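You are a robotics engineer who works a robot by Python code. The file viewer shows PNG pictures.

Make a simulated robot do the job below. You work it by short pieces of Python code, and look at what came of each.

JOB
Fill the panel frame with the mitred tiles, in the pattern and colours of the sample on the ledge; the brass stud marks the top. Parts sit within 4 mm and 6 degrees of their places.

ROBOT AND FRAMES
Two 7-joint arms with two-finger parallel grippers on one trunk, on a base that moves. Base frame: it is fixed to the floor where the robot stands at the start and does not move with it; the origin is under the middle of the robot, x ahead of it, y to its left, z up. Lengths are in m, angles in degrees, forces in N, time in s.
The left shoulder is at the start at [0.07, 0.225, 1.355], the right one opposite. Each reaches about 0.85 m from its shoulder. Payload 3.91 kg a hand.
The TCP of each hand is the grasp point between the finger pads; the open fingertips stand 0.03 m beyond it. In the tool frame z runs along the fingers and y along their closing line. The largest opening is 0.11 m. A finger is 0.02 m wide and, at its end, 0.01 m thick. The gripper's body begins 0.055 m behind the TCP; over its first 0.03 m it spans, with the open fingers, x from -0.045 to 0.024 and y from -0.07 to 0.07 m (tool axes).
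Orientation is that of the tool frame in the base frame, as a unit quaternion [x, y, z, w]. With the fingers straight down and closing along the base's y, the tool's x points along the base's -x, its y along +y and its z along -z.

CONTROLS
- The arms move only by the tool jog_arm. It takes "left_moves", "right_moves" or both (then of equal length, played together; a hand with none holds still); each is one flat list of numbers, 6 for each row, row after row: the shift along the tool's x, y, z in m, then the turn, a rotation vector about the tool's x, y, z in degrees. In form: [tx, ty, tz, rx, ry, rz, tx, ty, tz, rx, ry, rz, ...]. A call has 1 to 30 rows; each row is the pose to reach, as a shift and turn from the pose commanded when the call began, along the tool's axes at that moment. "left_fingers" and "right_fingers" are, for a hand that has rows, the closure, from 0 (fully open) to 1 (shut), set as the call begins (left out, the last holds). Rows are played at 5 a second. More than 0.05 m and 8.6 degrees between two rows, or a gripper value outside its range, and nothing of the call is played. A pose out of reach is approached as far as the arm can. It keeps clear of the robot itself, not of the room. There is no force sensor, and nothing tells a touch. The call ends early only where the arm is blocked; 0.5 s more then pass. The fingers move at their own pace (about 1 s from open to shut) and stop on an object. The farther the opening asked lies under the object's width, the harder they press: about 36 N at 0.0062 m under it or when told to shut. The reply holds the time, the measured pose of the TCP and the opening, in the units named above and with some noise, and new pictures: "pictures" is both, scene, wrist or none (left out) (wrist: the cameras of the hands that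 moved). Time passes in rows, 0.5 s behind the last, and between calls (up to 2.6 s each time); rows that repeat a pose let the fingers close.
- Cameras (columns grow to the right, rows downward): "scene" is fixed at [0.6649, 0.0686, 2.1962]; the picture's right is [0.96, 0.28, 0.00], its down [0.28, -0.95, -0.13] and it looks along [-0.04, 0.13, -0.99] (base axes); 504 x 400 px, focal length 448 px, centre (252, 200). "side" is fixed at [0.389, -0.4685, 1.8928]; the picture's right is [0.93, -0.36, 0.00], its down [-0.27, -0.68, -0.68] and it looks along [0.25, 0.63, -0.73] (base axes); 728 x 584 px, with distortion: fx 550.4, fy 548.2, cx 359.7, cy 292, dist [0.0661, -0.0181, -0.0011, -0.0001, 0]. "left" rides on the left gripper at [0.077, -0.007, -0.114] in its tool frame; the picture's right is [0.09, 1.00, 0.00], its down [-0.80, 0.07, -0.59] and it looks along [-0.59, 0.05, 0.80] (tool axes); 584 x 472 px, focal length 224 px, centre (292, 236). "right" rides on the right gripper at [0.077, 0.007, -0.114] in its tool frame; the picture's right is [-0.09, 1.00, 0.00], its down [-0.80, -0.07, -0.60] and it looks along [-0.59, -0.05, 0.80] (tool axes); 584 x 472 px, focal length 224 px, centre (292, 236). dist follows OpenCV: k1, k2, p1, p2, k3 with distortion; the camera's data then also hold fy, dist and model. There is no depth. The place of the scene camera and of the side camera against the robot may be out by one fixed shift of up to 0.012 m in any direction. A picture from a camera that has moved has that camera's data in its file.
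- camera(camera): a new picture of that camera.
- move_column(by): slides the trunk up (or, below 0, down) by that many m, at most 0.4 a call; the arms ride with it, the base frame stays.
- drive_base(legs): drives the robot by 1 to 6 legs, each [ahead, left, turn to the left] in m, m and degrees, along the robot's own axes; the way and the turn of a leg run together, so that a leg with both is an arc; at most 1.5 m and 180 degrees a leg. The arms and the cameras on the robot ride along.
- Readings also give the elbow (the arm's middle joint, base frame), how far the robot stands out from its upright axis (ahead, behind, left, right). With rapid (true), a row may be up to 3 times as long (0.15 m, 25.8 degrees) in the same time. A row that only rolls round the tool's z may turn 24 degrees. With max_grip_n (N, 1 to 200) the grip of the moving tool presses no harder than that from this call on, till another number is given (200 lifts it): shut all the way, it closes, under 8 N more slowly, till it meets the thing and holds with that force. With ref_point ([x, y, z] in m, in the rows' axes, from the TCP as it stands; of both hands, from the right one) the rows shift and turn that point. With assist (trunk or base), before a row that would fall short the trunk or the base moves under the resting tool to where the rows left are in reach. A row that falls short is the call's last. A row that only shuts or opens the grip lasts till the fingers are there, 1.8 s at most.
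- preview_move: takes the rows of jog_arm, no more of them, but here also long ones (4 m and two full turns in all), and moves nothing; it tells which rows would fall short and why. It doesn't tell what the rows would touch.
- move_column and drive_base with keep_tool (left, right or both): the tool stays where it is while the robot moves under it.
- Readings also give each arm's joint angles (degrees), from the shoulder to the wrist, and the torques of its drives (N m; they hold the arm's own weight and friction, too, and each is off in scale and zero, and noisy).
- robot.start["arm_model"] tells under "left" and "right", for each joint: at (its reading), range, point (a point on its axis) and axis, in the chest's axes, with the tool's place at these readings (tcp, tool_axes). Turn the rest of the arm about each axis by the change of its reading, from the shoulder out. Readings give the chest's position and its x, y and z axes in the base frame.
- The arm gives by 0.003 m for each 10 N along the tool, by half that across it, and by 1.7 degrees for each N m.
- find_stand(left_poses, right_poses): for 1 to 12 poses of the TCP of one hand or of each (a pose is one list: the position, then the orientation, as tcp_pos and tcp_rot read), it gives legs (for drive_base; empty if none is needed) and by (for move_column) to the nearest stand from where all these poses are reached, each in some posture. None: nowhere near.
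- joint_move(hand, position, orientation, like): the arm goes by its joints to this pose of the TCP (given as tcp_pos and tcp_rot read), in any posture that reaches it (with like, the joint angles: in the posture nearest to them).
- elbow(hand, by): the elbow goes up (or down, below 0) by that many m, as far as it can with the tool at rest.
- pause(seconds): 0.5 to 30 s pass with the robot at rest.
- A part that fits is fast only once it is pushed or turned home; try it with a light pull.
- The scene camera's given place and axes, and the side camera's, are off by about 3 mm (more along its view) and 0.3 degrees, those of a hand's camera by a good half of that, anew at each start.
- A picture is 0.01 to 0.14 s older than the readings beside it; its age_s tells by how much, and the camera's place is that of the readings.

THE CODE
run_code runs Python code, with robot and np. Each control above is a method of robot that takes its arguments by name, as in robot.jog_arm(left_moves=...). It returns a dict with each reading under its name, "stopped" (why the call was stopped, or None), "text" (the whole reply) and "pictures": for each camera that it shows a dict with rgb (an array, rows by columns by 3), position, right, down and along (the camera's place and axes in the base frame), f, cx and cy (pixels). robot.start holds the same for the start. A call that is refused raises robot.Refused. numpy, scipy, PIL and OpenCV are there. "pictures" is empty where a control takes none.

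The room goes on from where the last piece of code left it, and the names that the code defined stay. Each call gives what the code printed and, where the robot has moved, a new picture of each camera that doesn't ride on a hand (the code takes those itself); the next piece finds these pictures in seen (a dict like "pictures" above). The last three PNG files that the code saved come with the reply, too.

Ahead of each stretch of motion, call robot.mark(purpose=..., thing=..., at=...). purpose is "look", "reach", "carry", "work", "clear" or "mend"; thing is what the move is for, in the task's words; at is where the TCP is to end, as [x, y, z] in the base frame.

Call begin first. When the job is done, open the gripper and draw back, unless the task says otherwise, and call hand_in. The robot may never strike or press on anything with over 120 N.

Request:
begin()

```text
The code runs in /workdir/runs/start0.
t: 0.0
left_tcp_pos: [0.4915, 0.4055, 1.167]
left_tcp_rot: [0.0, 1.0, -0.001, 0.001]
left_grip_width: 0.11
left_joint angles: [-35.6, 130.9, 23.2, 94.3, -67.1, 30.5, 121.5]
left_joint torques: [14.04, 8.78, 7.24, -4.43, -0.18, -0.25, 0.07]
left_elbow: [0.1991, 0.4452, 1.5118]
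right_tcp_pos: [0.3704, -0.0622, 1.1166]
right_tcp_rot: [0.0, 1.0, 0.0, -0.001]
right_grip_width: 0.1101
right_joint angles: [125.6, 21.3, -120.6, 123.1, -58.7, 19.0, -171.9]
right_joint torques: [11.93, 0.68, 6.13, -2.47, 0.06, 0.06, -0.11]
right_elbow: [0.3083, -0.3186, 1.5122]
trunk travel left (down, up): [-0.85, 0.09]
robot x, y, heading: [0.0001, -0.0021, 0.2]
stands out: [0.542, 0.265, 0.526, 0.387]
chest position: [0.0057, 0.0021, 1.3544]
chest axes: [[1.0, 0.0, -0.0039], [0.0, 1.0, -0.0013], [0.0039, 0.0013, 1.0]]
at 0 s; pictures: scene, side
```

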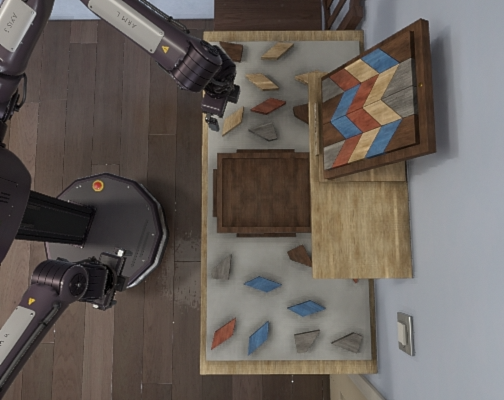

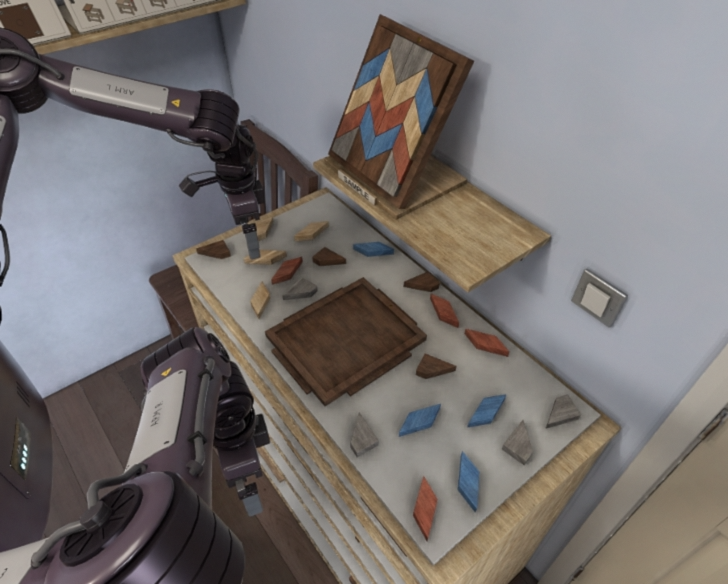

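```python
from PIL import Image
import cv2, json
print(robot.start.keys())
for k,v in robot.start.items():
    if k not in('pictures',): print(k,v)
P={}
for c in ['scene','side','left','right']:
    r=robot.camera(camera=c)
    P[c]=r['pictures'][c]
    print(c,{k:v for k,v in P[c].items() if k!='rgb'})
def save(a,n,s=1,crop=None):
    im=Image.fromarray(a.astype(np.uint8))
    if crop: im=im.crop(crop)
    im=im.resize((int(im.width*s),int(im.height*s)),Image.BICUBIC); im.save(n)
save(P['left']['rgb'],'l.png',2);save(P['right']['rgb'],'r.png',2);save(P['scene']['rgb'],'s.png',3,(180,0,460,400))
```

```text
dict_keys(['stopped', 'text', 't', 'left_tcp_pos', 'left_tcp_rot', 'left_grip_width', 'left_joint angles', 'left_joint torques', 'left_elbow', 'right_tcp_pos', 'right_tcp_rot', 'right_grip_width', 'right_joint angles', 'right_joint torques', 'right_elbow', 'trunk travel left (down, up)', 'robot x, y, heading', 'stands out', 'chest position', 'chest axes', 'pictures', 'arm_model'])
stopped None
text t: 0.0
left_tcp_pos: [0.4915, 0.4055, 1.167]
left_tcp_rot: [0.0, 1.0, -0.001, 0.001]
left_grip_width: 0.11
left_joint angles: [-35.6, 130.9, 23.2, 94.3, -67.1, 30.5, 121.5]
left_joint torques: [14.04, 8.78, 7.24, -4.43, -0.18, -0.25, 0.07]
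left_elbow: [0.1991, 0.4452, 1.5118]
right_tcp_pos: [0.3704, -0.0622, 1.1166]
right_tcp_rot: [0.0, 1.0, 0.0, -0.001]
right_grip_width: 0.1101
right_joint angles: [125.6, 21.3, -120.6, 123.1, -58.7, 19.0, -171.9]
right_joint torques: [11.93, 0.68, 6.13, -2.47, 0.06, 0.06, -0.11]
right_elbow: [0.3083, -0.3186, 1.5122]
trunk travel left (down, up): [-0.85, 0.09]
robot x, y, heading: [0.0001, -0.0021, 0.2]
stands out: [0.542, 0.265, 0.526, 0.387]
chest position: [0.0057, 0.0021, 1.3544]
chest axes: [[1.0, 0.0, -0.0039], [0.0, 1.0, -0.0013], [0.0039, 0.0013, 1.0]]
t 0.0
left_tcp_pos [0.4915, 0.4055, 1.167]
left_tcp_rot [0.0, 1.0, -0.001, 0.001]
left_grip_width 0.11
left_joint angles [-35.6, 130.9, 23.2, 94.3, -67.1, 30.5, 121.5]
left_joint torques [14.04, 8.78, 7.24, -4.43, -0.18, -0.25, 0.07]
left_elbow [0.1991, 0.4452, 1.5118]
right_tcp_pos [0.3704, -0.0622, 1.1166]
right_tcp_rot [0.0, 1.0, 0.0, -0.001]
right_grip_width 0.1101
right_joint angles [125.6, 21.3, -120.6, 123.1, -58.7, 19.0, -171.9]
right_joint torques [11.93, 0.68, 6.13, -2.47, 0.06, 0.06, -0.11]
right_elbow [0.3083, -0.3186, 1.5122]
trunk travel left (down, up) [-0.85, 0.09]
robot x, y, heading [0.0001, -0.0021, 0.2]
stands out [0.542, 0.265, 0.526, 0.387]
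chest position [0.0057, 0.0021, 1.3544]
chest axes [[1.0, 0.0, -0.0039], [0.0, 1.0, -0.0013], [0.0039, 0.0013, 1.0]]
arm_model {'left': {'at': [-35.62, 130.87, 23.16, 94.31, -67.06, 30.47, 121.54], 'range': [[-66.0, 170.0], [-23.0, 147.0], [-147.0, 147.0], [2.0, 144.0], [-84.0, 84.0], [-115.0, 115.0], [-172.0, 172.0]], 'point': [[0.0647, 0.1532, 0.0007], [0.0647, 0.2232, 0.0008], [0.0988, 0.2912, 0.0488], [0.1968, 0.4447, 0.1553], [0.4596, 0.3702, 0.0715], [0.48, 0.4027, 0.0071], [0.4804, 0.4027, -0.0479]], 'axis': [[0.0, -1.0, -0.0013], [0.8152, 0.0008, -0.5792], [-0.379, -0.7555, -0.5344], [-0.082, 0.6026, -0.7938], [-0.4471, -0.7341, -0.5111], [-0.8523, 0.5231, -0.0058], [-0.0074, -0.001, 1.0]], 'slides': [False, False, False, False, False, False, False], 'tcp': [0.4814, 0.4028, -0.1829], 'tool_axes': [[-1.0, 0.0, -0.0074], [0.0, 1.0, 0.001], [0.0074, 0.001, -1.0]]}, 'right': {'at': [125.59, 21.28, -120.61, 123.05, -58.7, 18.97, -171.92], 'range': [[-66.0, 170.0], [-23.0, 147.0], [-147.0, 147.0], [2.0, 144.0], [-84.0, 84.0], [-115.0, 115.0], [-172.0, 172.0]], 'point': [[0.0647, -0.1568, 0.0002], [0.0647, -0.2268, 0.0001], [0.1327, -0.2595, 0.0492], [0.3024, -0.3199, 0.159], [0.3353, -0.069, 0.0262], [0.3599, -0.0654, -0.0445], [0.3603, -0.0653, -0.0995]], 'axis': [[0.0, -1.0, -0.0013], [0.5852, 0.0011, -0.8109], [0.7556, -0.3636, 0.5448], [-0.3538, 0.4734, 0.8067], [0.934, 0.1328, 0.3317], [-0.1412, 0.99, 0.0011], [0.0068, 0.0021, -1.0]], 'slides': [False, False, False, False, False, False, False], 'tcp': [0.3612, -0.065, -0.2345], 'tool_axes': [[-1.0, -0.0007, -0.0068], [-0.0007, 1.0, 0.0021], [0.0068, 0.0021, -1.0]]}}
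scene {'position': array([0.6649, 0.0686, 2.1962]), 'right': array([0.9593, 0.2823, 0.    ]), 'down': array([ 0.2799, -0.9511, -0.1307]), 'along': array([-0.0369,  0.1254, -0.9914]), 'f': 448.4, 'cx': 252.0, 'cy': 200.0, 'age_s': 0.066}
side {'position': array([ 0.389 , -0.4685,  1.8928]), 'right': array([ 0.9323, -0.3618,  0.    ]), 'down': array([-0.2655, -0.6842, -0.6792]), 'along': array([ 0.2457,  0.6332, -0.7339]), 'f': 550.4, 'cx': 359.7, 'cy': 292.0, 'fy': 548.2, 'dist': array([ 0.0661, -0.0181, -0.0011, -0.0001,  0.    ]), 'model': 'radial', 'age_s': 0.069}
left {'position': array([0.4129, 0.3995, 1.2793]), 'right': array([-0.0861,  0.9963, -0.0027]), 'down': array([0.8015, 0.0708, 0.5939]), 'along': array([ 0.5918,  0.0491, -0.8046]), 'f': 224.3, 'cx': 292.0, 'cy': 236.0, 'age_s': 0.044}
right {'position': array([ 0.2931, -0.0554,  1.2323]), 'right': array([ 8.820e-02,  9.961e-01, -8.000e-04]), 'down': array([ 0.8011, -0.0705,  0.5943]), 'along': array([ 0.592 , -0.0531, -0.8042]), 'f': 224.3, 'cx': 292.0, 'cy': 236.0, 'age_s': 0.036}
at 0 s; pictures: l.png, r.png, s.png
```

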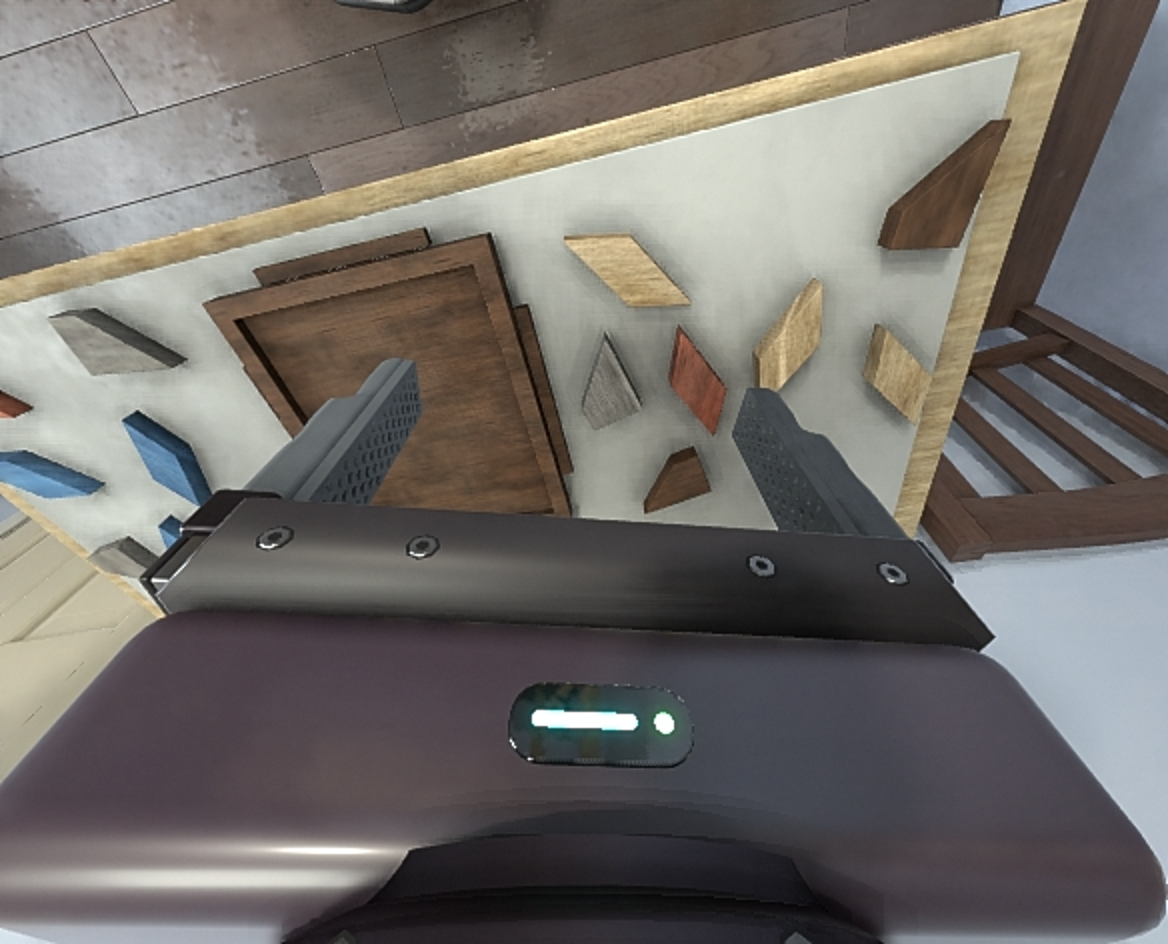

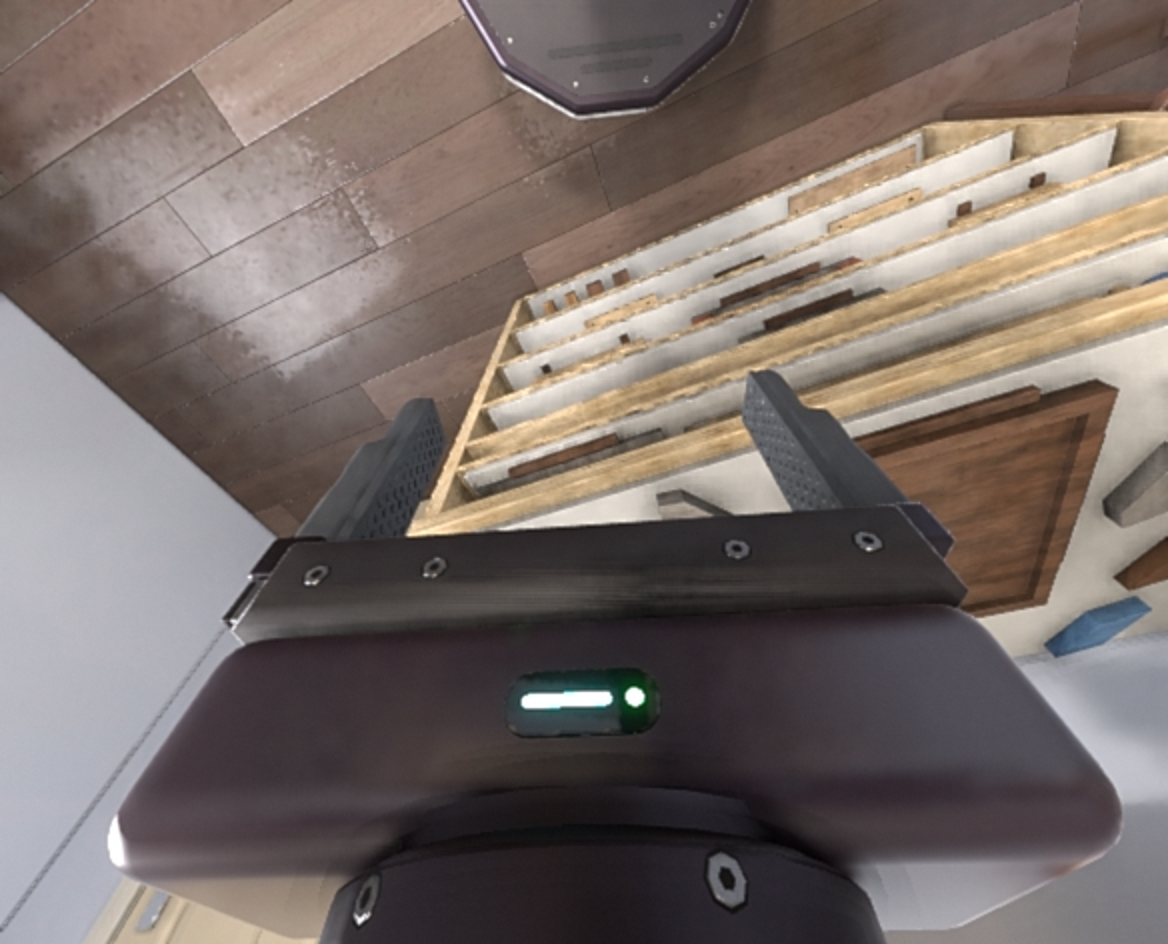

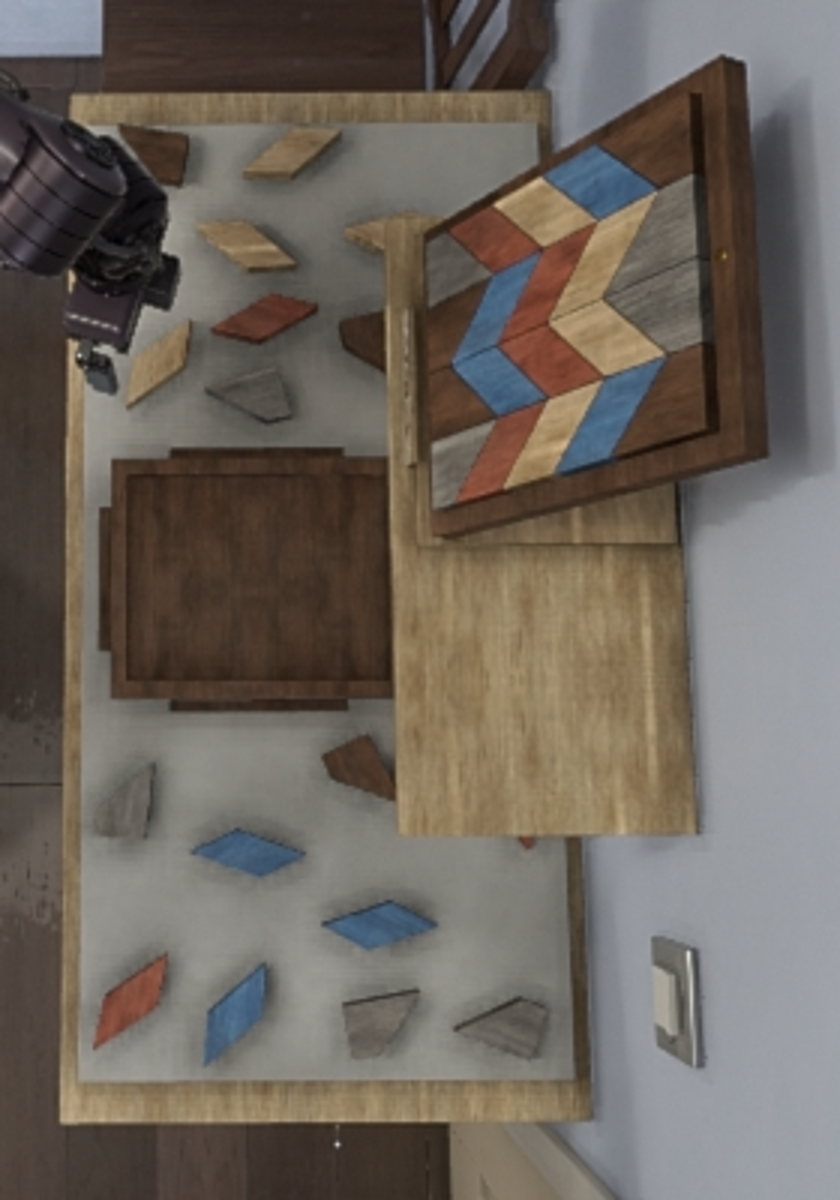

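```python
def avg(c,n=8):
    ims=[];
    for i in range(n):
        p=robot.camera(camera=c)['pictures'][c]; ims.append(p['rgb'].astype(float))
    p=dict(p); p['rgb']=np.mean(ims,0); print(c,'noise',np.std(ims,0).mean()); return p
for c in ['scene','side','left','right']: P[c]=avg(c)
P0=dict(P)
def gridsave(a,n,s,crop,step=20,gamma=1.0):
    from PIL import ImageDraw
    a=255*(np.clip(a,0,255)/255)**gamma
    im=Image.fromarray(a.astype(np.uint8)).crop(crop)
    im=im.resize((int(im.width*s),int(im.height*s)),Image.BICUBIC)
    d=ImageDraw.Draw(im)
    if step:
        for x in range((crop[0]//step+1)*step,crop[2],step):
            X=(x-crop[0]+.5)*s; d.line([X,0,X,8],fill=(255,255,0)); d.text((X+2,8),str(x),fill=(255,255,0))
        for y in range((crop[1]//step+1)*step,crop[3],step):
            Y=(y-crop[1]+.5)*s; d.line([0,Y,8,Y],fill=(255,255,0)); d.text((10,Y-5),str(y),fill=(255,255,0))
    im.save(n)
gridsave(P['side']['rgb'],'a.png',5,(300,0,490,230),gamma=.8)
gridsave(P['side']['rgb'],'b.png',4,(170,190,480,420),gamma=.8)
gridsave(P['side']['rgb'],'c.png',4,(320,260,630,570),gamma=.8)
```

```text
scene noise 0.6908048651817784
side noise 0.6907411352996397
left noise 5.486745019571856
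right noise 5.749706524263453
at 0 s; pictures: a.png, b.png, c.png
```

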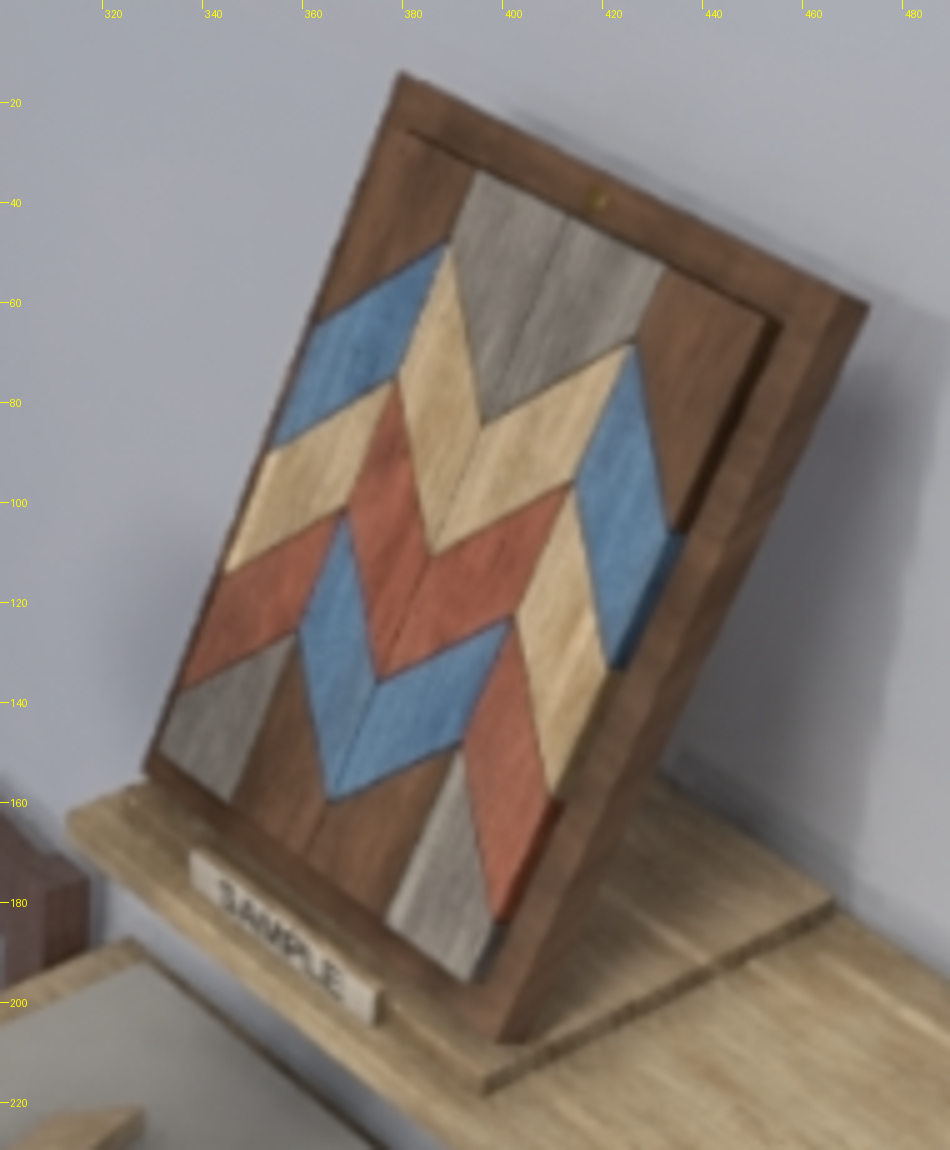

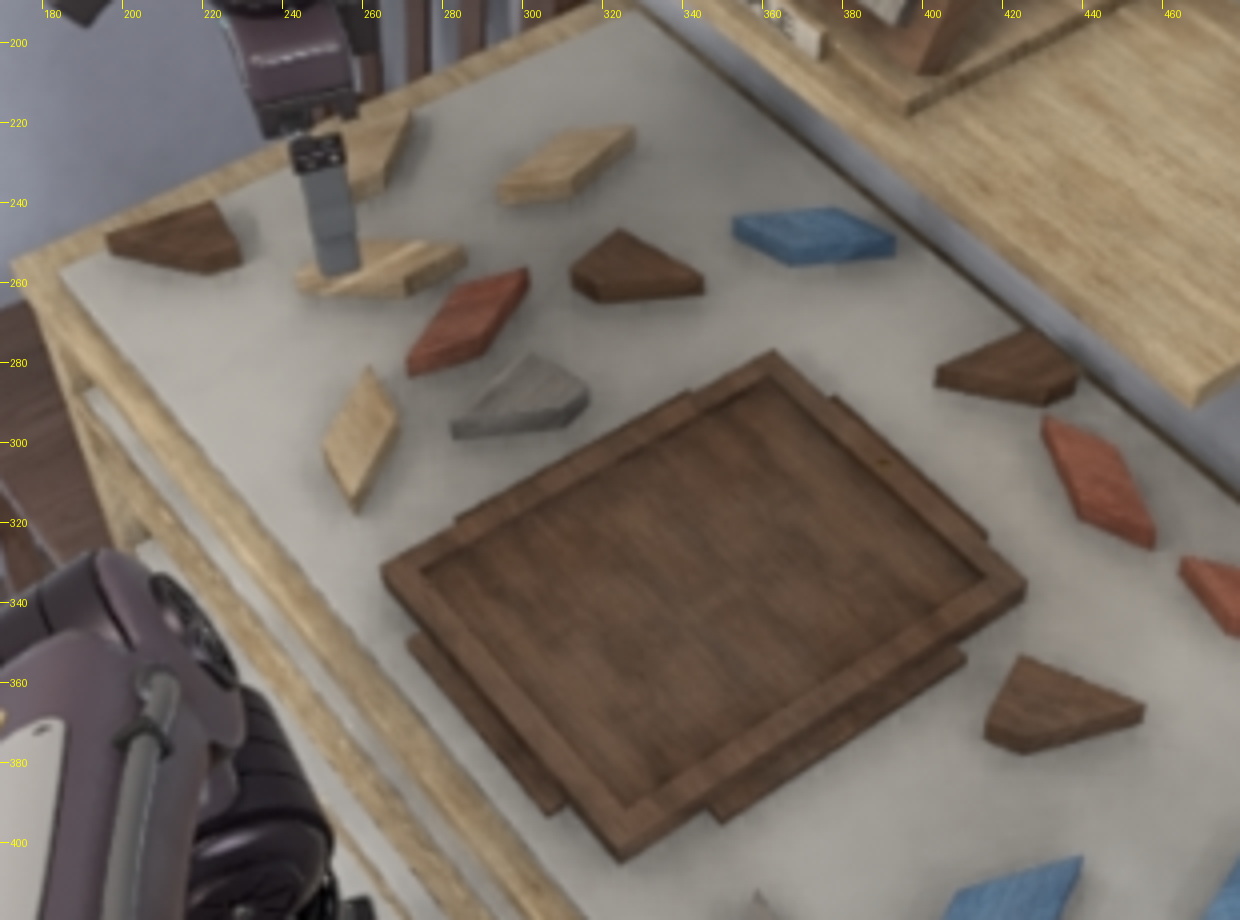

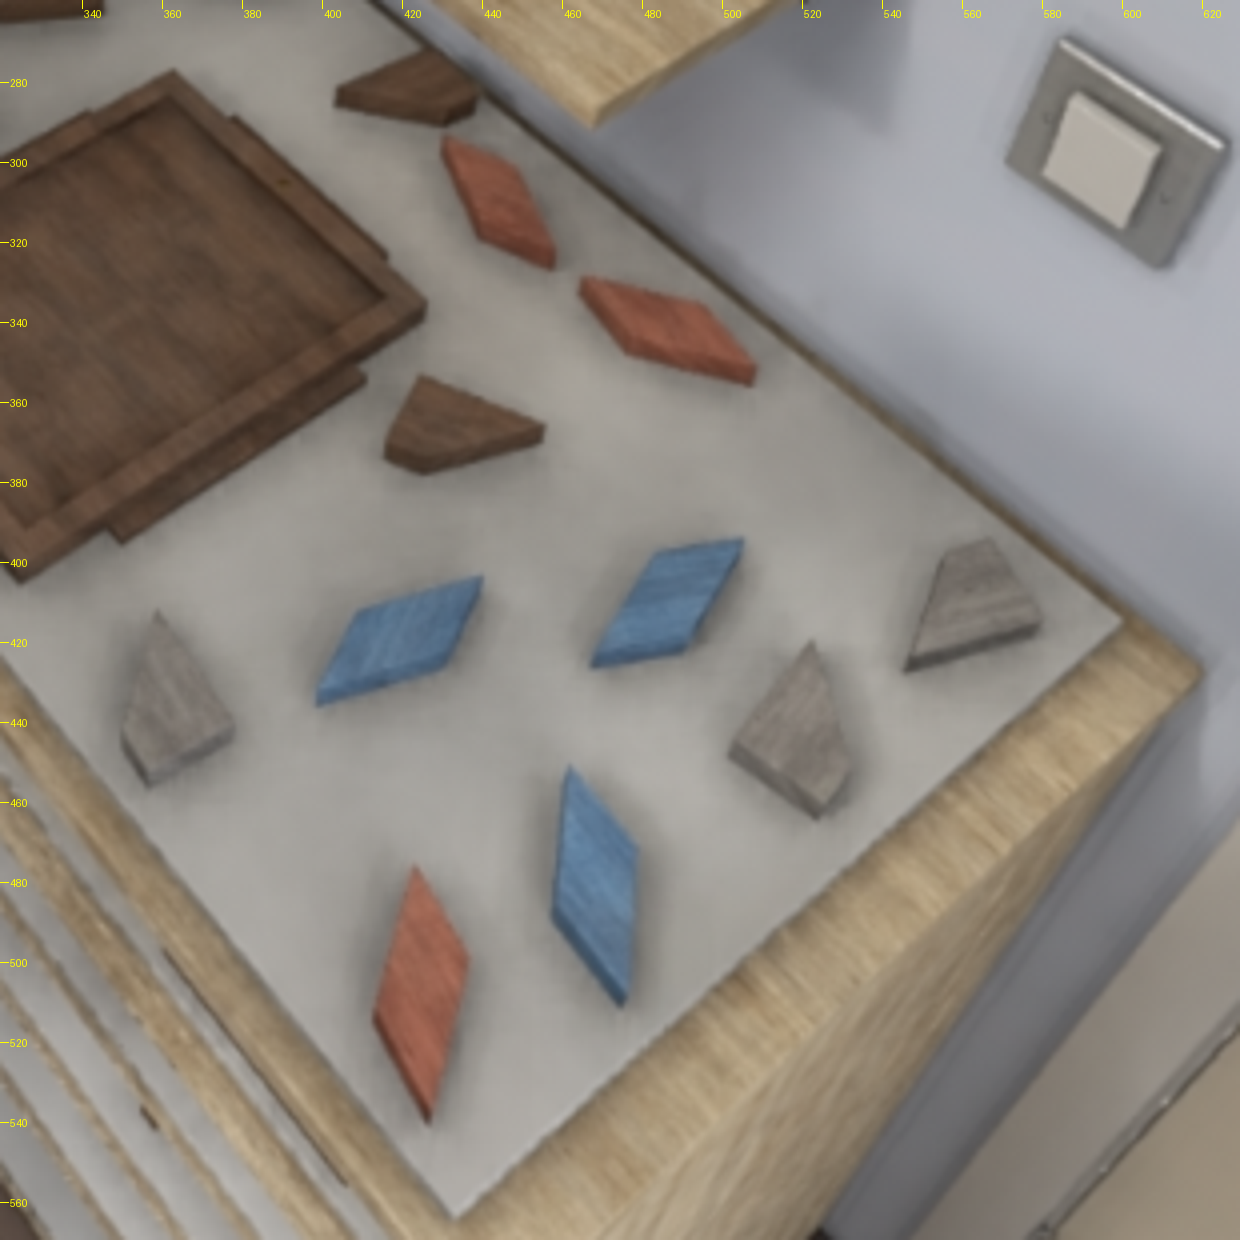

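```python
from scipy.spatial.transform import Rotation as Rot
from scipy.optimize import least_squares
from PIL import ImageDraw
np.set_printoptions(precision=4,suppress=True,linewidth=160)
def camR(c):
    R=np.array([c['right'],c['down'],c['along']],float)
    U,_,Vt=np.linalg.svd(R); return U@Vt
# continuous pixel coords: pixel i covers [i,i+1]
def proj(c,X):
    X=np.asarray(X,float); q=(X-c['position'])@camR(c).T
    x=q[...,0]/q[...,2]; y=q[...,1]/q[...,2]
    if 'dist' in c:
        k1,k2,p1,p2,k3=c['dist']; r2=x*x+y*y; m=1+k1*r2+k2*r2**2+k3*r2**3
        x,y=x*m+2*p1*x*y+p2*(r2+2*x*x), y*m+p1*(r2+2*y*y)+2*p2*x*y
    return np.stack([c['f']*x+c['cx'],c.get('fy',c['f'])*y+c['cy']],-1)
def ray(c,uv):
    uv=np.asarray(uv,float)
    xd=(uv[...,0]-c['cx'])/c['f']; yd=(uv[...,1]-c['cy'])/c.get('fy',c['f']); x,y=xd.copy(),yd.copy()
    if 'dist' in c:
        k1,k2,p1,p2,k3=c['dist']
        for i in range(12):
            r2=x*x+y*y; m=1+k1*r2+k2*r2**2+k3*r2**3
            x,y=(xd-2*p1*x*y-p2*(r2+2*x*x))/m,(yd-p1*(r2+2*y*y)-2*p2*x*y)/m
    d=np.stack([x,y,np.ones_like(x)],-1)@camR(c); return d/np.linalg.norm(d,axis=-1,keepdims=True)
def onz(c,uv,z):
    d=ray(c,uv); t=(z-c['position'][2])/d[...,2]; return c['position']+d*t[...,None]
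def tri(obs):
    A=np.zeros((3,3));b=np.zeros(3)
    for c,uv in obs:
        d=ray(c,uv); M=np.eye(3)-np.outer(d,d); A+=M; b+=M@c['position']
    X=np.linalg.solve(A,b); return X,[np.round(proj(c,X)-uv,1) for c,uv in obs]
S,D,Lc,Rc=P['scene'],P['side'],P['left'],P['right']
def s3(x,y): return (180+x/3,y/3)
def db(x,y): return (170+x/4,190+y/4)
def dc(x,y): return (320+x/4,260+y/4)
def da(x,y): return (300+x/5,y/5)
def l2(x,y): return (x/2,y/2)
pts={
'frame near-left outer':[(S,s3(112,460)),(D,db(383,567)),(Lc,l2(490,234))],
'frame near-right outer':[(S,s3(111,698)),(D,db(620,850)),(Lc,l2(204,303))],
'frame near-left inner':[(S,s3(127,474)),(D,db(420,571)),(Lc,l2(473,266))],
'frame near-right inner':[(S,s3(127,681)),(D,db(625,809)),(Lc,l2(234,320))],
'mat near right':[(S,s3(78,1081)),(D,dc(455,1217))],
'mat far right':[(S,s3(574,1078)),(D,dc(1122,622))],
'mat far left':[(S,s3(536,124)),(D,db(628,8))],
'mat near left':[(D,db(60,272)),(Lc,l2(1019,52))],
'table far right':[(S,s3(593,1120)),(D,dc(1203,670))],
'ledge near right':[(S,s3(399,835)),(D,dc(592,110))],
'ledge near left':[(S,s3(386,218)),(D,da(67,815))],
'sample TL':[(S,s3(722,55)),(D,da(401,71))],
'sample TR':[(S,s3(745,458)),(D,da(840,292))],
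'sample v':[(S,s3(606,300)),(D,da(482,427))],
'sample v4':[(S,s3(453,364)),(D,da(331,802))],
'sample pk r':[(S,s3(666,355)),(D,da(633,343))],
'sample pk l':[(S,s3(658,187)),(D,da(448,240))],
}
for k,v in pts.items(): print(k,*tri(v))
```

```text
frame near-left outer [0.4759 0.3356 0.9136] [array([-1.5, -0.9]), array([1.3, 0.6]), array([0.5, 2.1])]
frame near-right outer [0.5425 0.1115 0.9173] [array([-1.9, -0.4]), array([ 1.9, -0.2]), array([1.7, 1.2])]
frame near-left inner [0.4955 0.3237 0.9178] [array([-1.4, -0.2]), array([ 1.7, -0.2]), array([1. , 0.3])]
frame near-right inner [0.5527 0.1317 0.9199] [array([-1.9, -0.5]), array([ 2.1, -0.2]), array([1.3, 0.8])]
mat near right [ 0.6172 -0.2355  0.8918] [array([-1. , -1.1]), array([2.4, 0.3])]
mat far right [ 1.0614 -0.1019  0.8888] [array([-1.1, -1.3]), array([2.4, 0.1])]
mat far left [0.7852 0.7995 0.8963] [array([-1.8, -1.5]), array([2.5, 0.3])]
mat near left [0.3442 0.6656 0.8977] [array([0.4, 0.1]), array([ 0.9, -1. ])]
table far right [ 1.0908 -0.1346  0.8766] [array([-1.4, -1.7]), array([3.2, 0.2])]
ledge near right [0.8011 0.0682 1.2022] [array([-1.3, -1.3]), array([2.3, 0.1])]
ledge near left [0.6674 0.5187 1.2026] [array([-0.9, -0.8]), array([1.3, 0.2])]
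sample TL [0.8248 0.5428 1.4761] [array([-0.8, -0.7]), array([1. , 0.1])]
sample TR [0.8904 0.3177 1.4774] [array([-1.6, -1.4]), array([ 2. , -0.1])]
sample v [0.8096 0.4176 1.3993] [array([-1.5, -1.3]), array([2. , 0.1])]
sample v4 [0.7421 0.398  1.2667] [array([-1. , -0.9]), array([1.4, 0.1])]
sample pk r [0.8445 0.3754 1.4431] [array([-0.9, -0.8]), array([1.2, 0. ])]
sample pk l [0.8155 0.473  1.4437] [array([-0.8, -0.7]), array([1. , 0.1])]
at 0 s; pictures: none, as the robot has not moved
```

```python
TH=np.radians(16.4)
def T2B(u,v,z,th=None):
    th=TH if th is None else th
    u,v,z=np.broadcast_arrays(np.asarray(u,float),v,z)
    return np.stack([u*np.cos(th)-v*np.sin(th),u*np.sin(th)+v*np.cos(th),z],-1)
def B2T(X):
    X=np.asarray(X,float); return np.stack([X[...,0]*np.cos(TH)+X[...,1]*np.sin(TH),-X[...,0]*np.sin(TH)+X[...,1]*np.cos(TH),X[...,2]],-1)
def samp(c,X):
    uv=proj(c,X)-0.5
    return cv2.remap(c['rgb'].astype(np.float32),uv[...,0].astype(np.float32),uv[...,1].astype(np.float32),cv2.INTER_CUBIC)
def ortho(c,z,ur,vr,res=0.001,n=None,gamma=.8,step=0.05,polys=None):
    us=np.arange(ur[1],ur[0],-res)-res/2; vs=np.arange(vr[1],vr[0],-res)-res/2
    V,U=np.meshgrid(vs,us)
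    a=samp(c,T2B(U,V,z)); a=255*(np.clip(a,0,255)/255)**gamma
    im=Image.fromarray(a.astype(np.uint8)); d=ImageDraw.Draw(im)
    for u in np.arange(np.ceil(ur[0]/step)*step,ur[1],step):
        Y=(ur[1]-u)/res; d.line([0,Y,8,Y],fill=(255,255,0)); d.text((10,Y-5),'%.2f'%u,fill=(255,255,0))
    for v in np.arange(np.ceil(vr[0]/step)*step,vr[1],step):
        X=(vr[1]-v)/res; d.line([X,0,X,8],fill=(255,255,0)); d.text((X-10,10),'%.2f'%v,fill=(255,255,0))
    for p in (polys or []):
        q=[((vr[1]-v)/res-.5,(ur[1]-u)/res-.5) for u,v in np.asarray(p)[:,:2]]; d.line(q+[q[0]],fill=(0,255,0))
    if n: im.save(n)
    return im
ortho(D,0.908,(0.48,1.04),(-0.46,0.6),0.0008,'a.png')
ortho(S,0.908,(0.48,1.04),(-0.46,0.6),0.0008,'b.png')
ortho(Lc,0.917,(0.48,0.88),(-0.15,0.6),0.0006,'c.png')
```

```text
at 0 s; pictures: a.png, b.png, c.png
```

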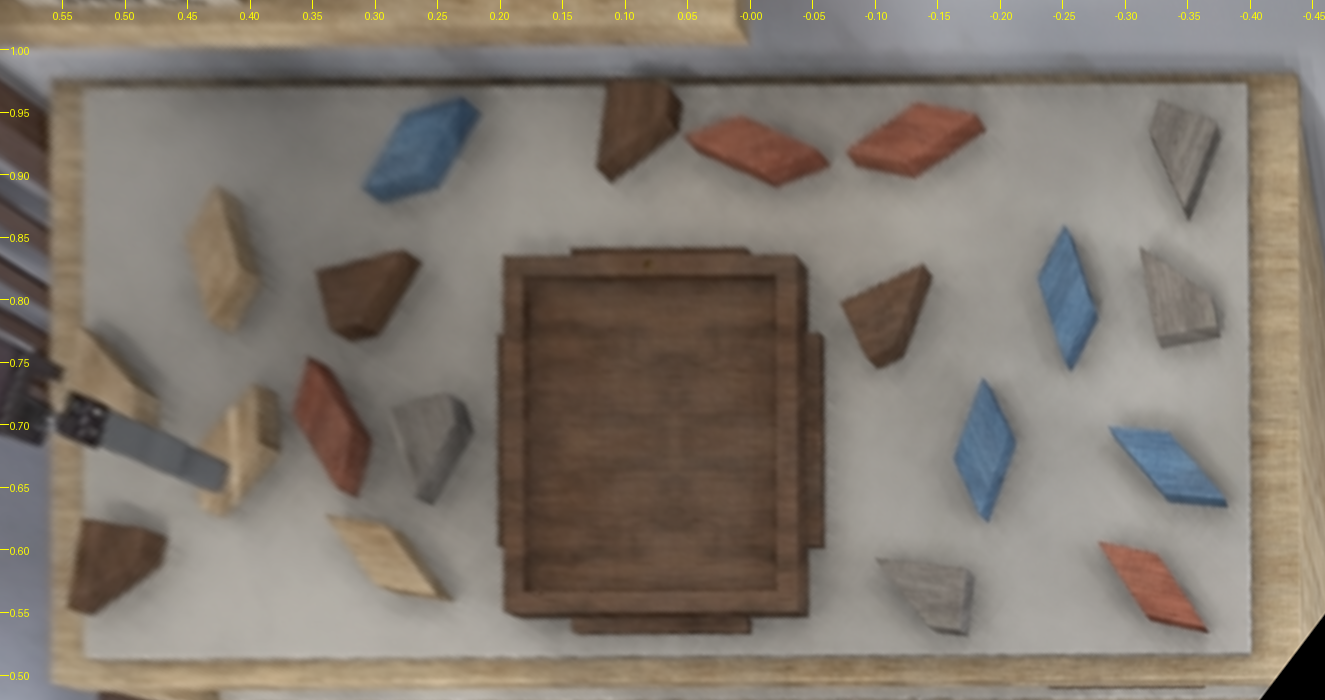

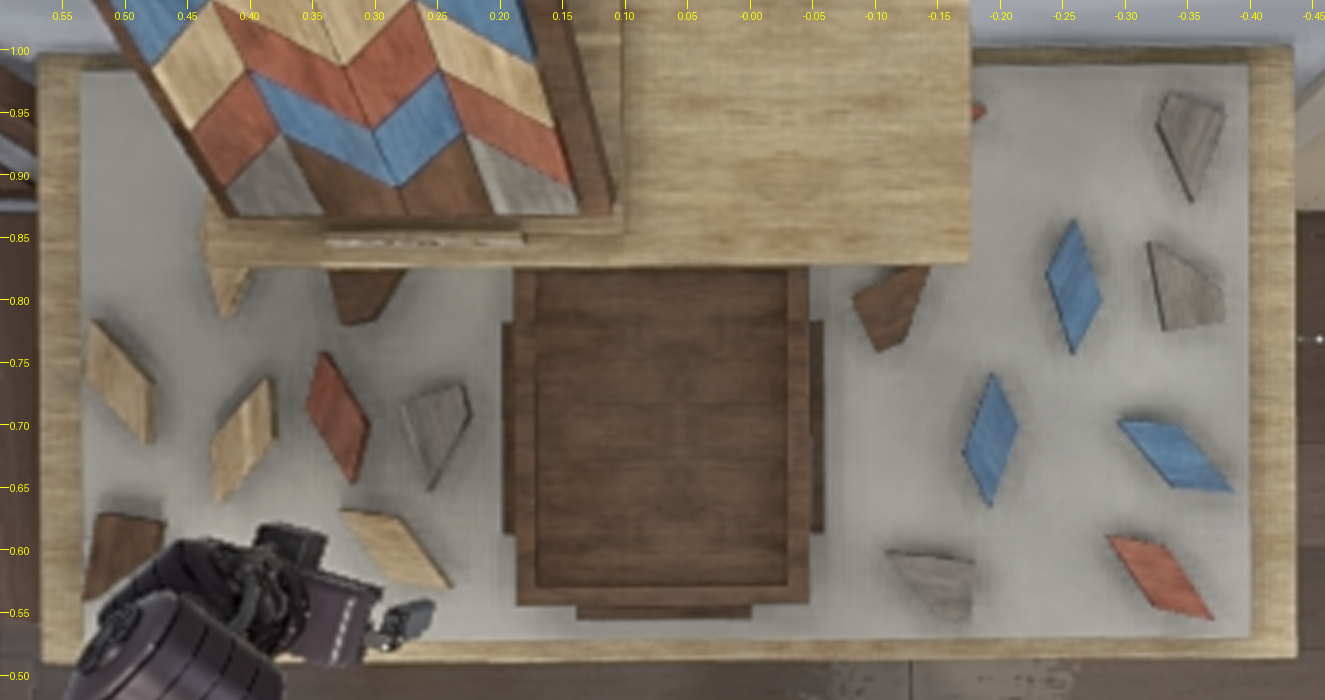

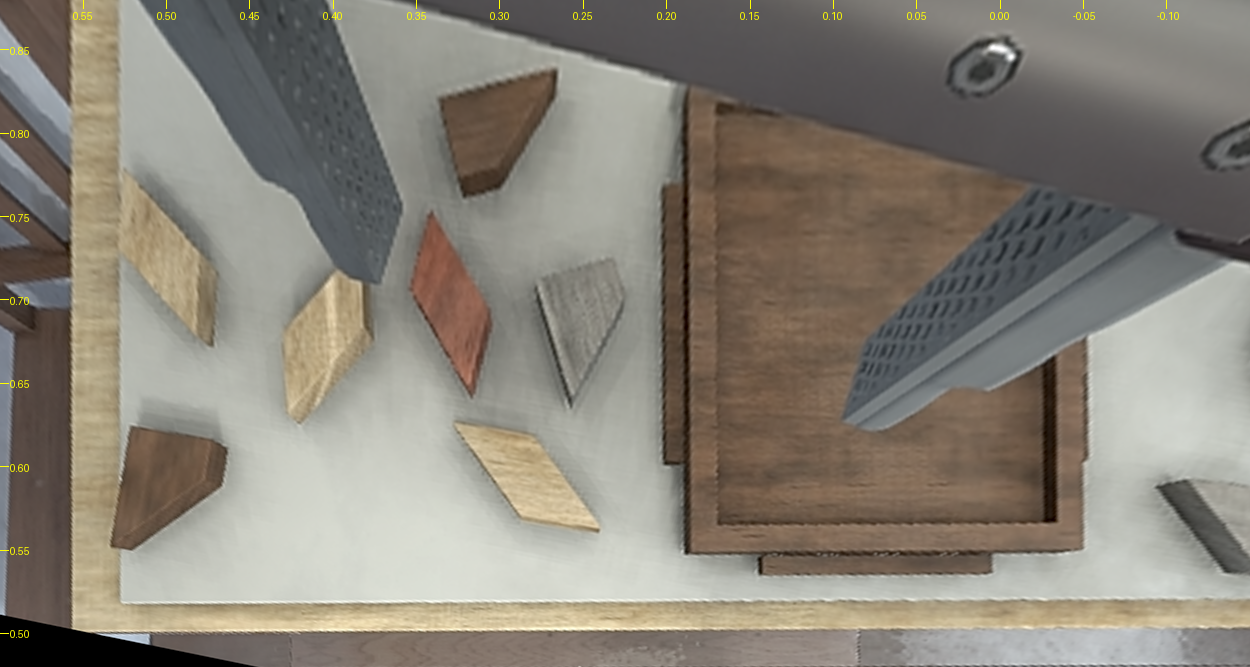

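```python
# sample vertices (col line i=0..4, row line j=0..5 from the top), picked in the side and scene pictures
sd={(1,0):da(478,171),(2,0):da(571,217),(3,0):da(667,266),(4,0):da(764,315),
(0,1):da(317,324),(1,1):da(448,240),(2,1):da(482,427),(3,1):da(633,343),(4,1):da(670,532),
(0,2):da(268,452),(1,2):da(395,376),(2,2):da(431,558),(3,2):da(573,484),(4,2):da(610,667),
(0,3):da(222,575),(1,3):da(346,508),(2,3):da(379,683),(3,3):da(515,617),(4,3):da(551,796),
(0,4):da(178,692),(1,4):da(299,630),(2,4):da(331,802),(3,4):da(462,745),(4,4):da(495,920),
(0,5):da(157,750),(1,5):da(229,803),(3,5):da(384,921),(4,5):da(467,980)}
ss={(1,0):s3(694,173),(2,0):s3(698,257),(3,0):s3(702,343),(1,1):s3(658,187),(2,1):s3(606,300),(3,1):s3(666,355),(4,1):s3(611,458),(0,1):s3(594,144),
(0,2):s3(541,177),(1,2):s3(599,221),(2,2):s3(550,323),(3,2):s3(604,377),(4,2):s3(555,474),
(0,3):s3(493,206),(1,3):s3(544,249),(2,3):s3(499,345),(3,3):s3(547,399),(4,3):s3(503,488),
(0,4):s3(448,232),(1,4):s3(495,274),(2,4):s3(453,364),(3,4):s3(495,417),(4,4):s3(455,503),(0,5):s3(426,243),(4,5):s3(433,508),(3,5):s3(431,442),(1,5):s3(427,309)}
def pv(i,j,q):
    w,h,s,t0,t1=q
    x=(i-2)*w
    if j==0: y=0
    elif j==5: y=-(t0+s+3*h+t1)
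    else: y=-(t0+(j-1)*h+(s if i%2==0 else 0))
    return np.array([x,y,0])
def res(p,c,obs):
    R=Rot.from_rotvec(p[:3]).as_matrix(); 
    return np.concatenate([proj(c,R@pv(*k,[0.05,*p[6:10]])+p[3:6])-v for k,v in obs.items()])
R0=np.array([T2B(0,-1,0),T2B(0.42,0,0.9),T2B(-0.9,0,0.42)]).T
p0=np.r_[Rot.from_matrix(R0).as_rotvec(),0.85,0.43,1.465,.05,.05,.025,.025]
for c,o in((D,sd),(S,ss)):
    r=least_squares(res,p0,args=(c,o)); print(r.x,np.std(r.fun))
    R=Rot.from_rotvec(r.x[:3]).as_matrix()
    X,Y=np.meshgrid(np.arange(-.13,.13,.0003),np.arange(.03,-.28,-.0003))
    a=samp(c,np.stack([X,Y,0*X],-1)@R.T+r.x[3:6]); save(np.clip(a*1.3,0,255),'a.png' if c is D else 'b.png')
```

```text
[ 0.9397 -0.6657 -1.135   0.849   0.4456  1.458   0.0511  0.0493  0.0265  0.0264] 0.269821557352262
[ 0.9467 -0.6938 -1.143   0.8439  0.4256  1.4672  0.0511  0.049   0.0263  0.0275] 0.39053764388999174
at 0 s; pictures: a.png, b.png
```

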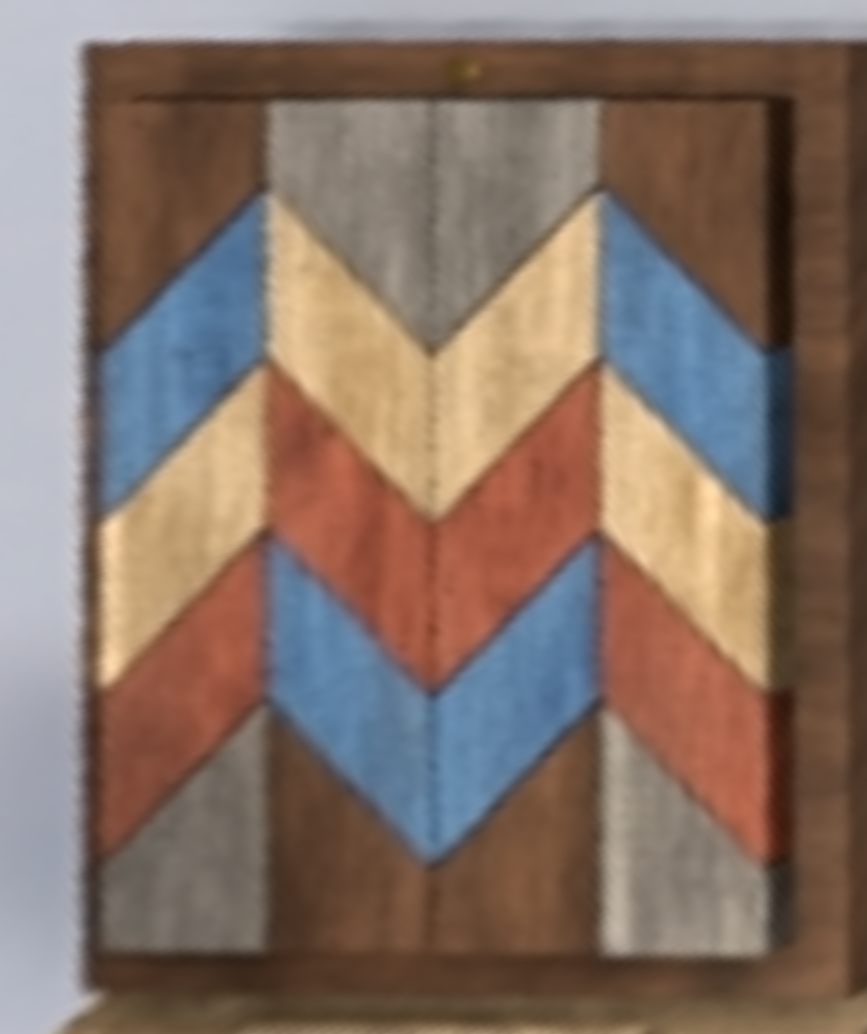

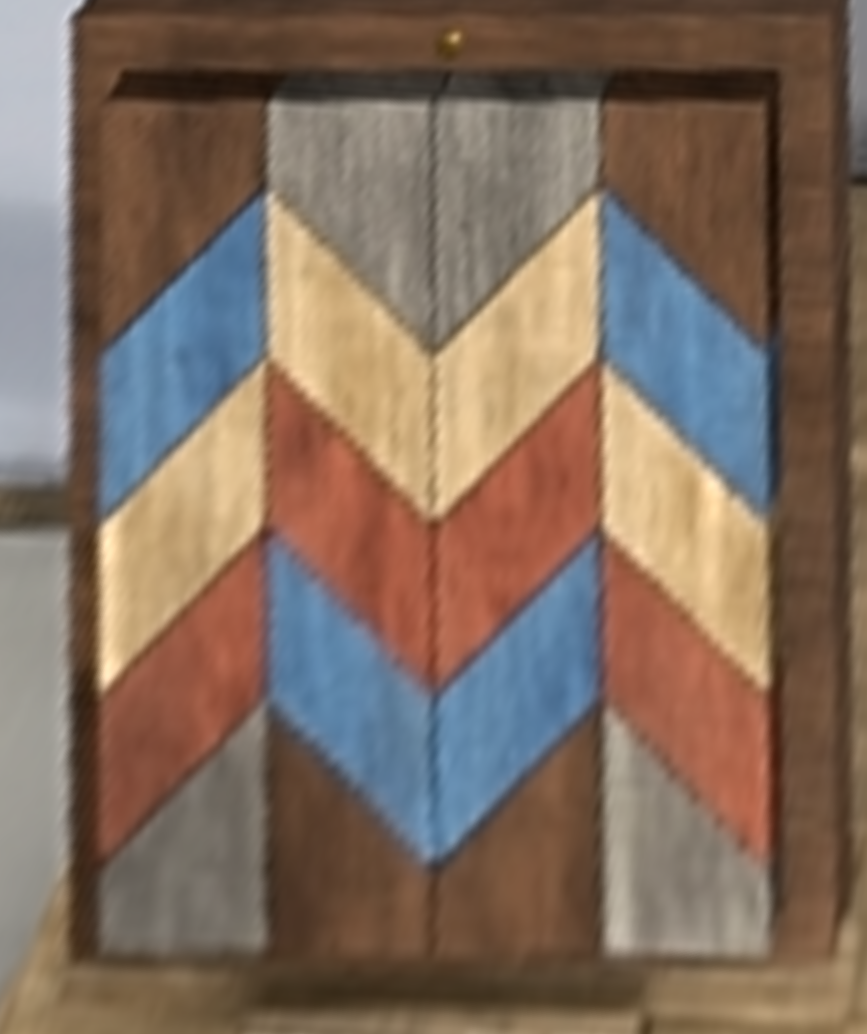

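```python
from scipy.ndimage import map_coordinates, gaussian_filter1d
DIM=dict(w=0.049,h=0.050,s=0.049,a=0.026,t=0.016)
def shape(kind,ch,d=None):
    d=d or DIM; w,h,s,a=d['w'],d['h'],d['s'],d['a']
    if kind=='P': V=np.array([[-w/2,-s/2-h/2],[w/2,s/2-h/2],[w/2,s/2+h/2],[-w/2,-s/2+h/2]])
    else: V=np.array([[-w/2,-a/2-s],[w/2,-a/2],[w/2,a/2],[-w/2,a/2]])
    if ch<0: V=(V*[-1,1])[::-1]
    return V
def R2(a): return np.array([[np.cos(a),-np.sin(a)],[np.sin(a),np.cos(a)]])
def poly(kind,ch,p,d=None): return shape(kind,ch,d)@R2(p[2]).T+p[:2]
def oa(q): q=np.array(q,float); return T2B(1.04-q[:,1]*.0008,0.6-q[:,0]*.0008,0)[:,:2]
def oc(q): q=np.array(q,float); return T2B(0.88-q[:,1]*.0006,0.6-q[:,0]*.0006,0)[:,:2]
seeds={'brownA':oc([(131,426),(213,440),(208,485),(111,547)]),
'mapleA':oa([(92,321),(147,375),(150,443),(88,380)]),
'mapleB':oa([(270,380),(272,437),(215,500),(211,440)]),
'mapleC':oa([(343,510),(402,514),(452,588),(390,578)]),
'redA':oa([(320,353),(367,420),(352,480),(306,413)]),
'greyA':oa([(402,405),(462,386),(470,415),(429,487)]),
'brownB':oc([(440,99),(556,69),(498,167),(457,175)]),
'mapleD':oa([(212,186),(243,260),(222,322),(185,245)]),
'blueA':oa([(458,98),(420,178),(362,188),(400,112)]),
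'brownC':oa([(608,80),(668,82),(668,108),(597,165)]),
'redB':oa([(686,138),(740,118),(820,152),(768,172)]),
'redC':oa([(848,152),(915,102),(978,114),(910,165)]),
'brownD':oa([(841,302),(924,264),(900,350),(873,358)]),
'greyB':oa([(1168,92),(1224,107),(1194,200),(1158,125)]),
'greyC':oa([(1150,243),(1220,288),(1224,320),(1165,328)]),
'blueB':oa([(1074,220),(1103,298),(1074,352),(1046,275)]),
'blueC':oa([(992,373),(1019,428),(990,505),(963,452)]),
'blueD':oa([(1120,421),(1180,425),(1233,492),(1172,487)]),
'redD':oa([(1107,536),(1165,548),(1214,620),(1155,605)]),
'greyD':oa([(886,553),(974,563),(972,620),(940,617)])}
def rigid2(A,B):
    a,b=A.mean(0),B.mean(0); H=(A-a).T@(B-b); ang=np.arctan2(H[0,1]-H[1,0],H[0,0]+H[1,1]); t=b-R2(ang)@a
    return np.r_[t,ang],np.sqrt(np.mean((A@R2(ang).T+t-B)**2))
tiles={}
for n,Q in seeds.items():
    Q=Q[::-1]; kind='T' if n[:4] in('brow','grey') else 'P'; out=[]
    for ch in(1,-1):
        out.append(min([(rigid2(shape(kind,ch),np.roll(Q,k,0))[::-1]+(ch,)) for k in range(4)],key=lambda z:z[0]))
    e,p,ch=min(out,key=lambda z:z[0]); tiles[n]=dict(kind=kind,ch=ch,p=p); print(n,ch,p,[round(o[0]*1000,1) for o in out])
```

```text
brownA 1 [ 0.4419  0.6496 -1.464 ] [np.float64(0.9), np.float64(8.8)]
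mapleA -1 [0.5638 0.6919 1.8542] [np.float64(8.8), np.float64(2.0)]
mapleB 1 [0.5458 0.5843 1.8936] [np.float64(1.4), np.float64(10.1)]
mapleC 1 [ 0.4977  0.4411 -3.0175] [np.float64(1.5), np.float64(9.9)]
redA -1 [0.5846 0.5171 1.6577] [np.float64(8.9), np.float64(1.7)]
greyA 1 [ 0.6133  0.4421 -0.9936] [np.float64(1.7), np.float64(9.4)]
brownB -1 [0.6779 0.5323 0.5257] [np.float64(8.6), np.float64(1.0)]
mapleD -1 [0.6826 0.6466 1.4892] [np.float64(8.4), np.float64(1.6)]
blueA -1 [0.8104 0.522  0.5761] [np.float64(10.5), np.float64(2.1)]
brownC 1 [ 0.9003  0.3595 -1.3747] [np.float64(2.4), np.float64(9.0)]
redB 1 [ 0.8872  0.2582 -2.476 ] [np.float64(1.8), np.float64(11.1)]
redC -1 [ 0.9322  0.1386 -3.0176] [np.float64(9.0), np.float64(1.1)]
brownD -1 [0.7752 0.1274 0.7548] [np.float64(9.5), np.float64(2.1)]
greyB -1 [ 1.0079 -0.0709 -1.595 ] [np.float64(9.0), np.float64(1.5)]
greyC -1 [ 0.8598 -0.1159  2.0337] [np.float64(8.6), np.float64(1.6)]
blueB -1 [ 0.8512 -0.0199 -1.7346] [np.float64(9.1), np.float64(1.4)]
blueC 1 [ 0.7148  0.0094 -0.8434] [np.float64(1.3), np.float64(9.5)]
blueD 1 [ 0.7438 -0.1365 -2.9579] [np.float64(1.0), np.float64(9.7)]
redD 1 [ 0.6473 -0.1516 -3.053 ] [np.float64(1.1), np.float64(10.0)]
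greyD 1 [ 0.5923  0.0006 -2.9402] [np.float64(1.5), np.float64(8.5)]
at 0 s; pictures: none, as the robot has not moved
```

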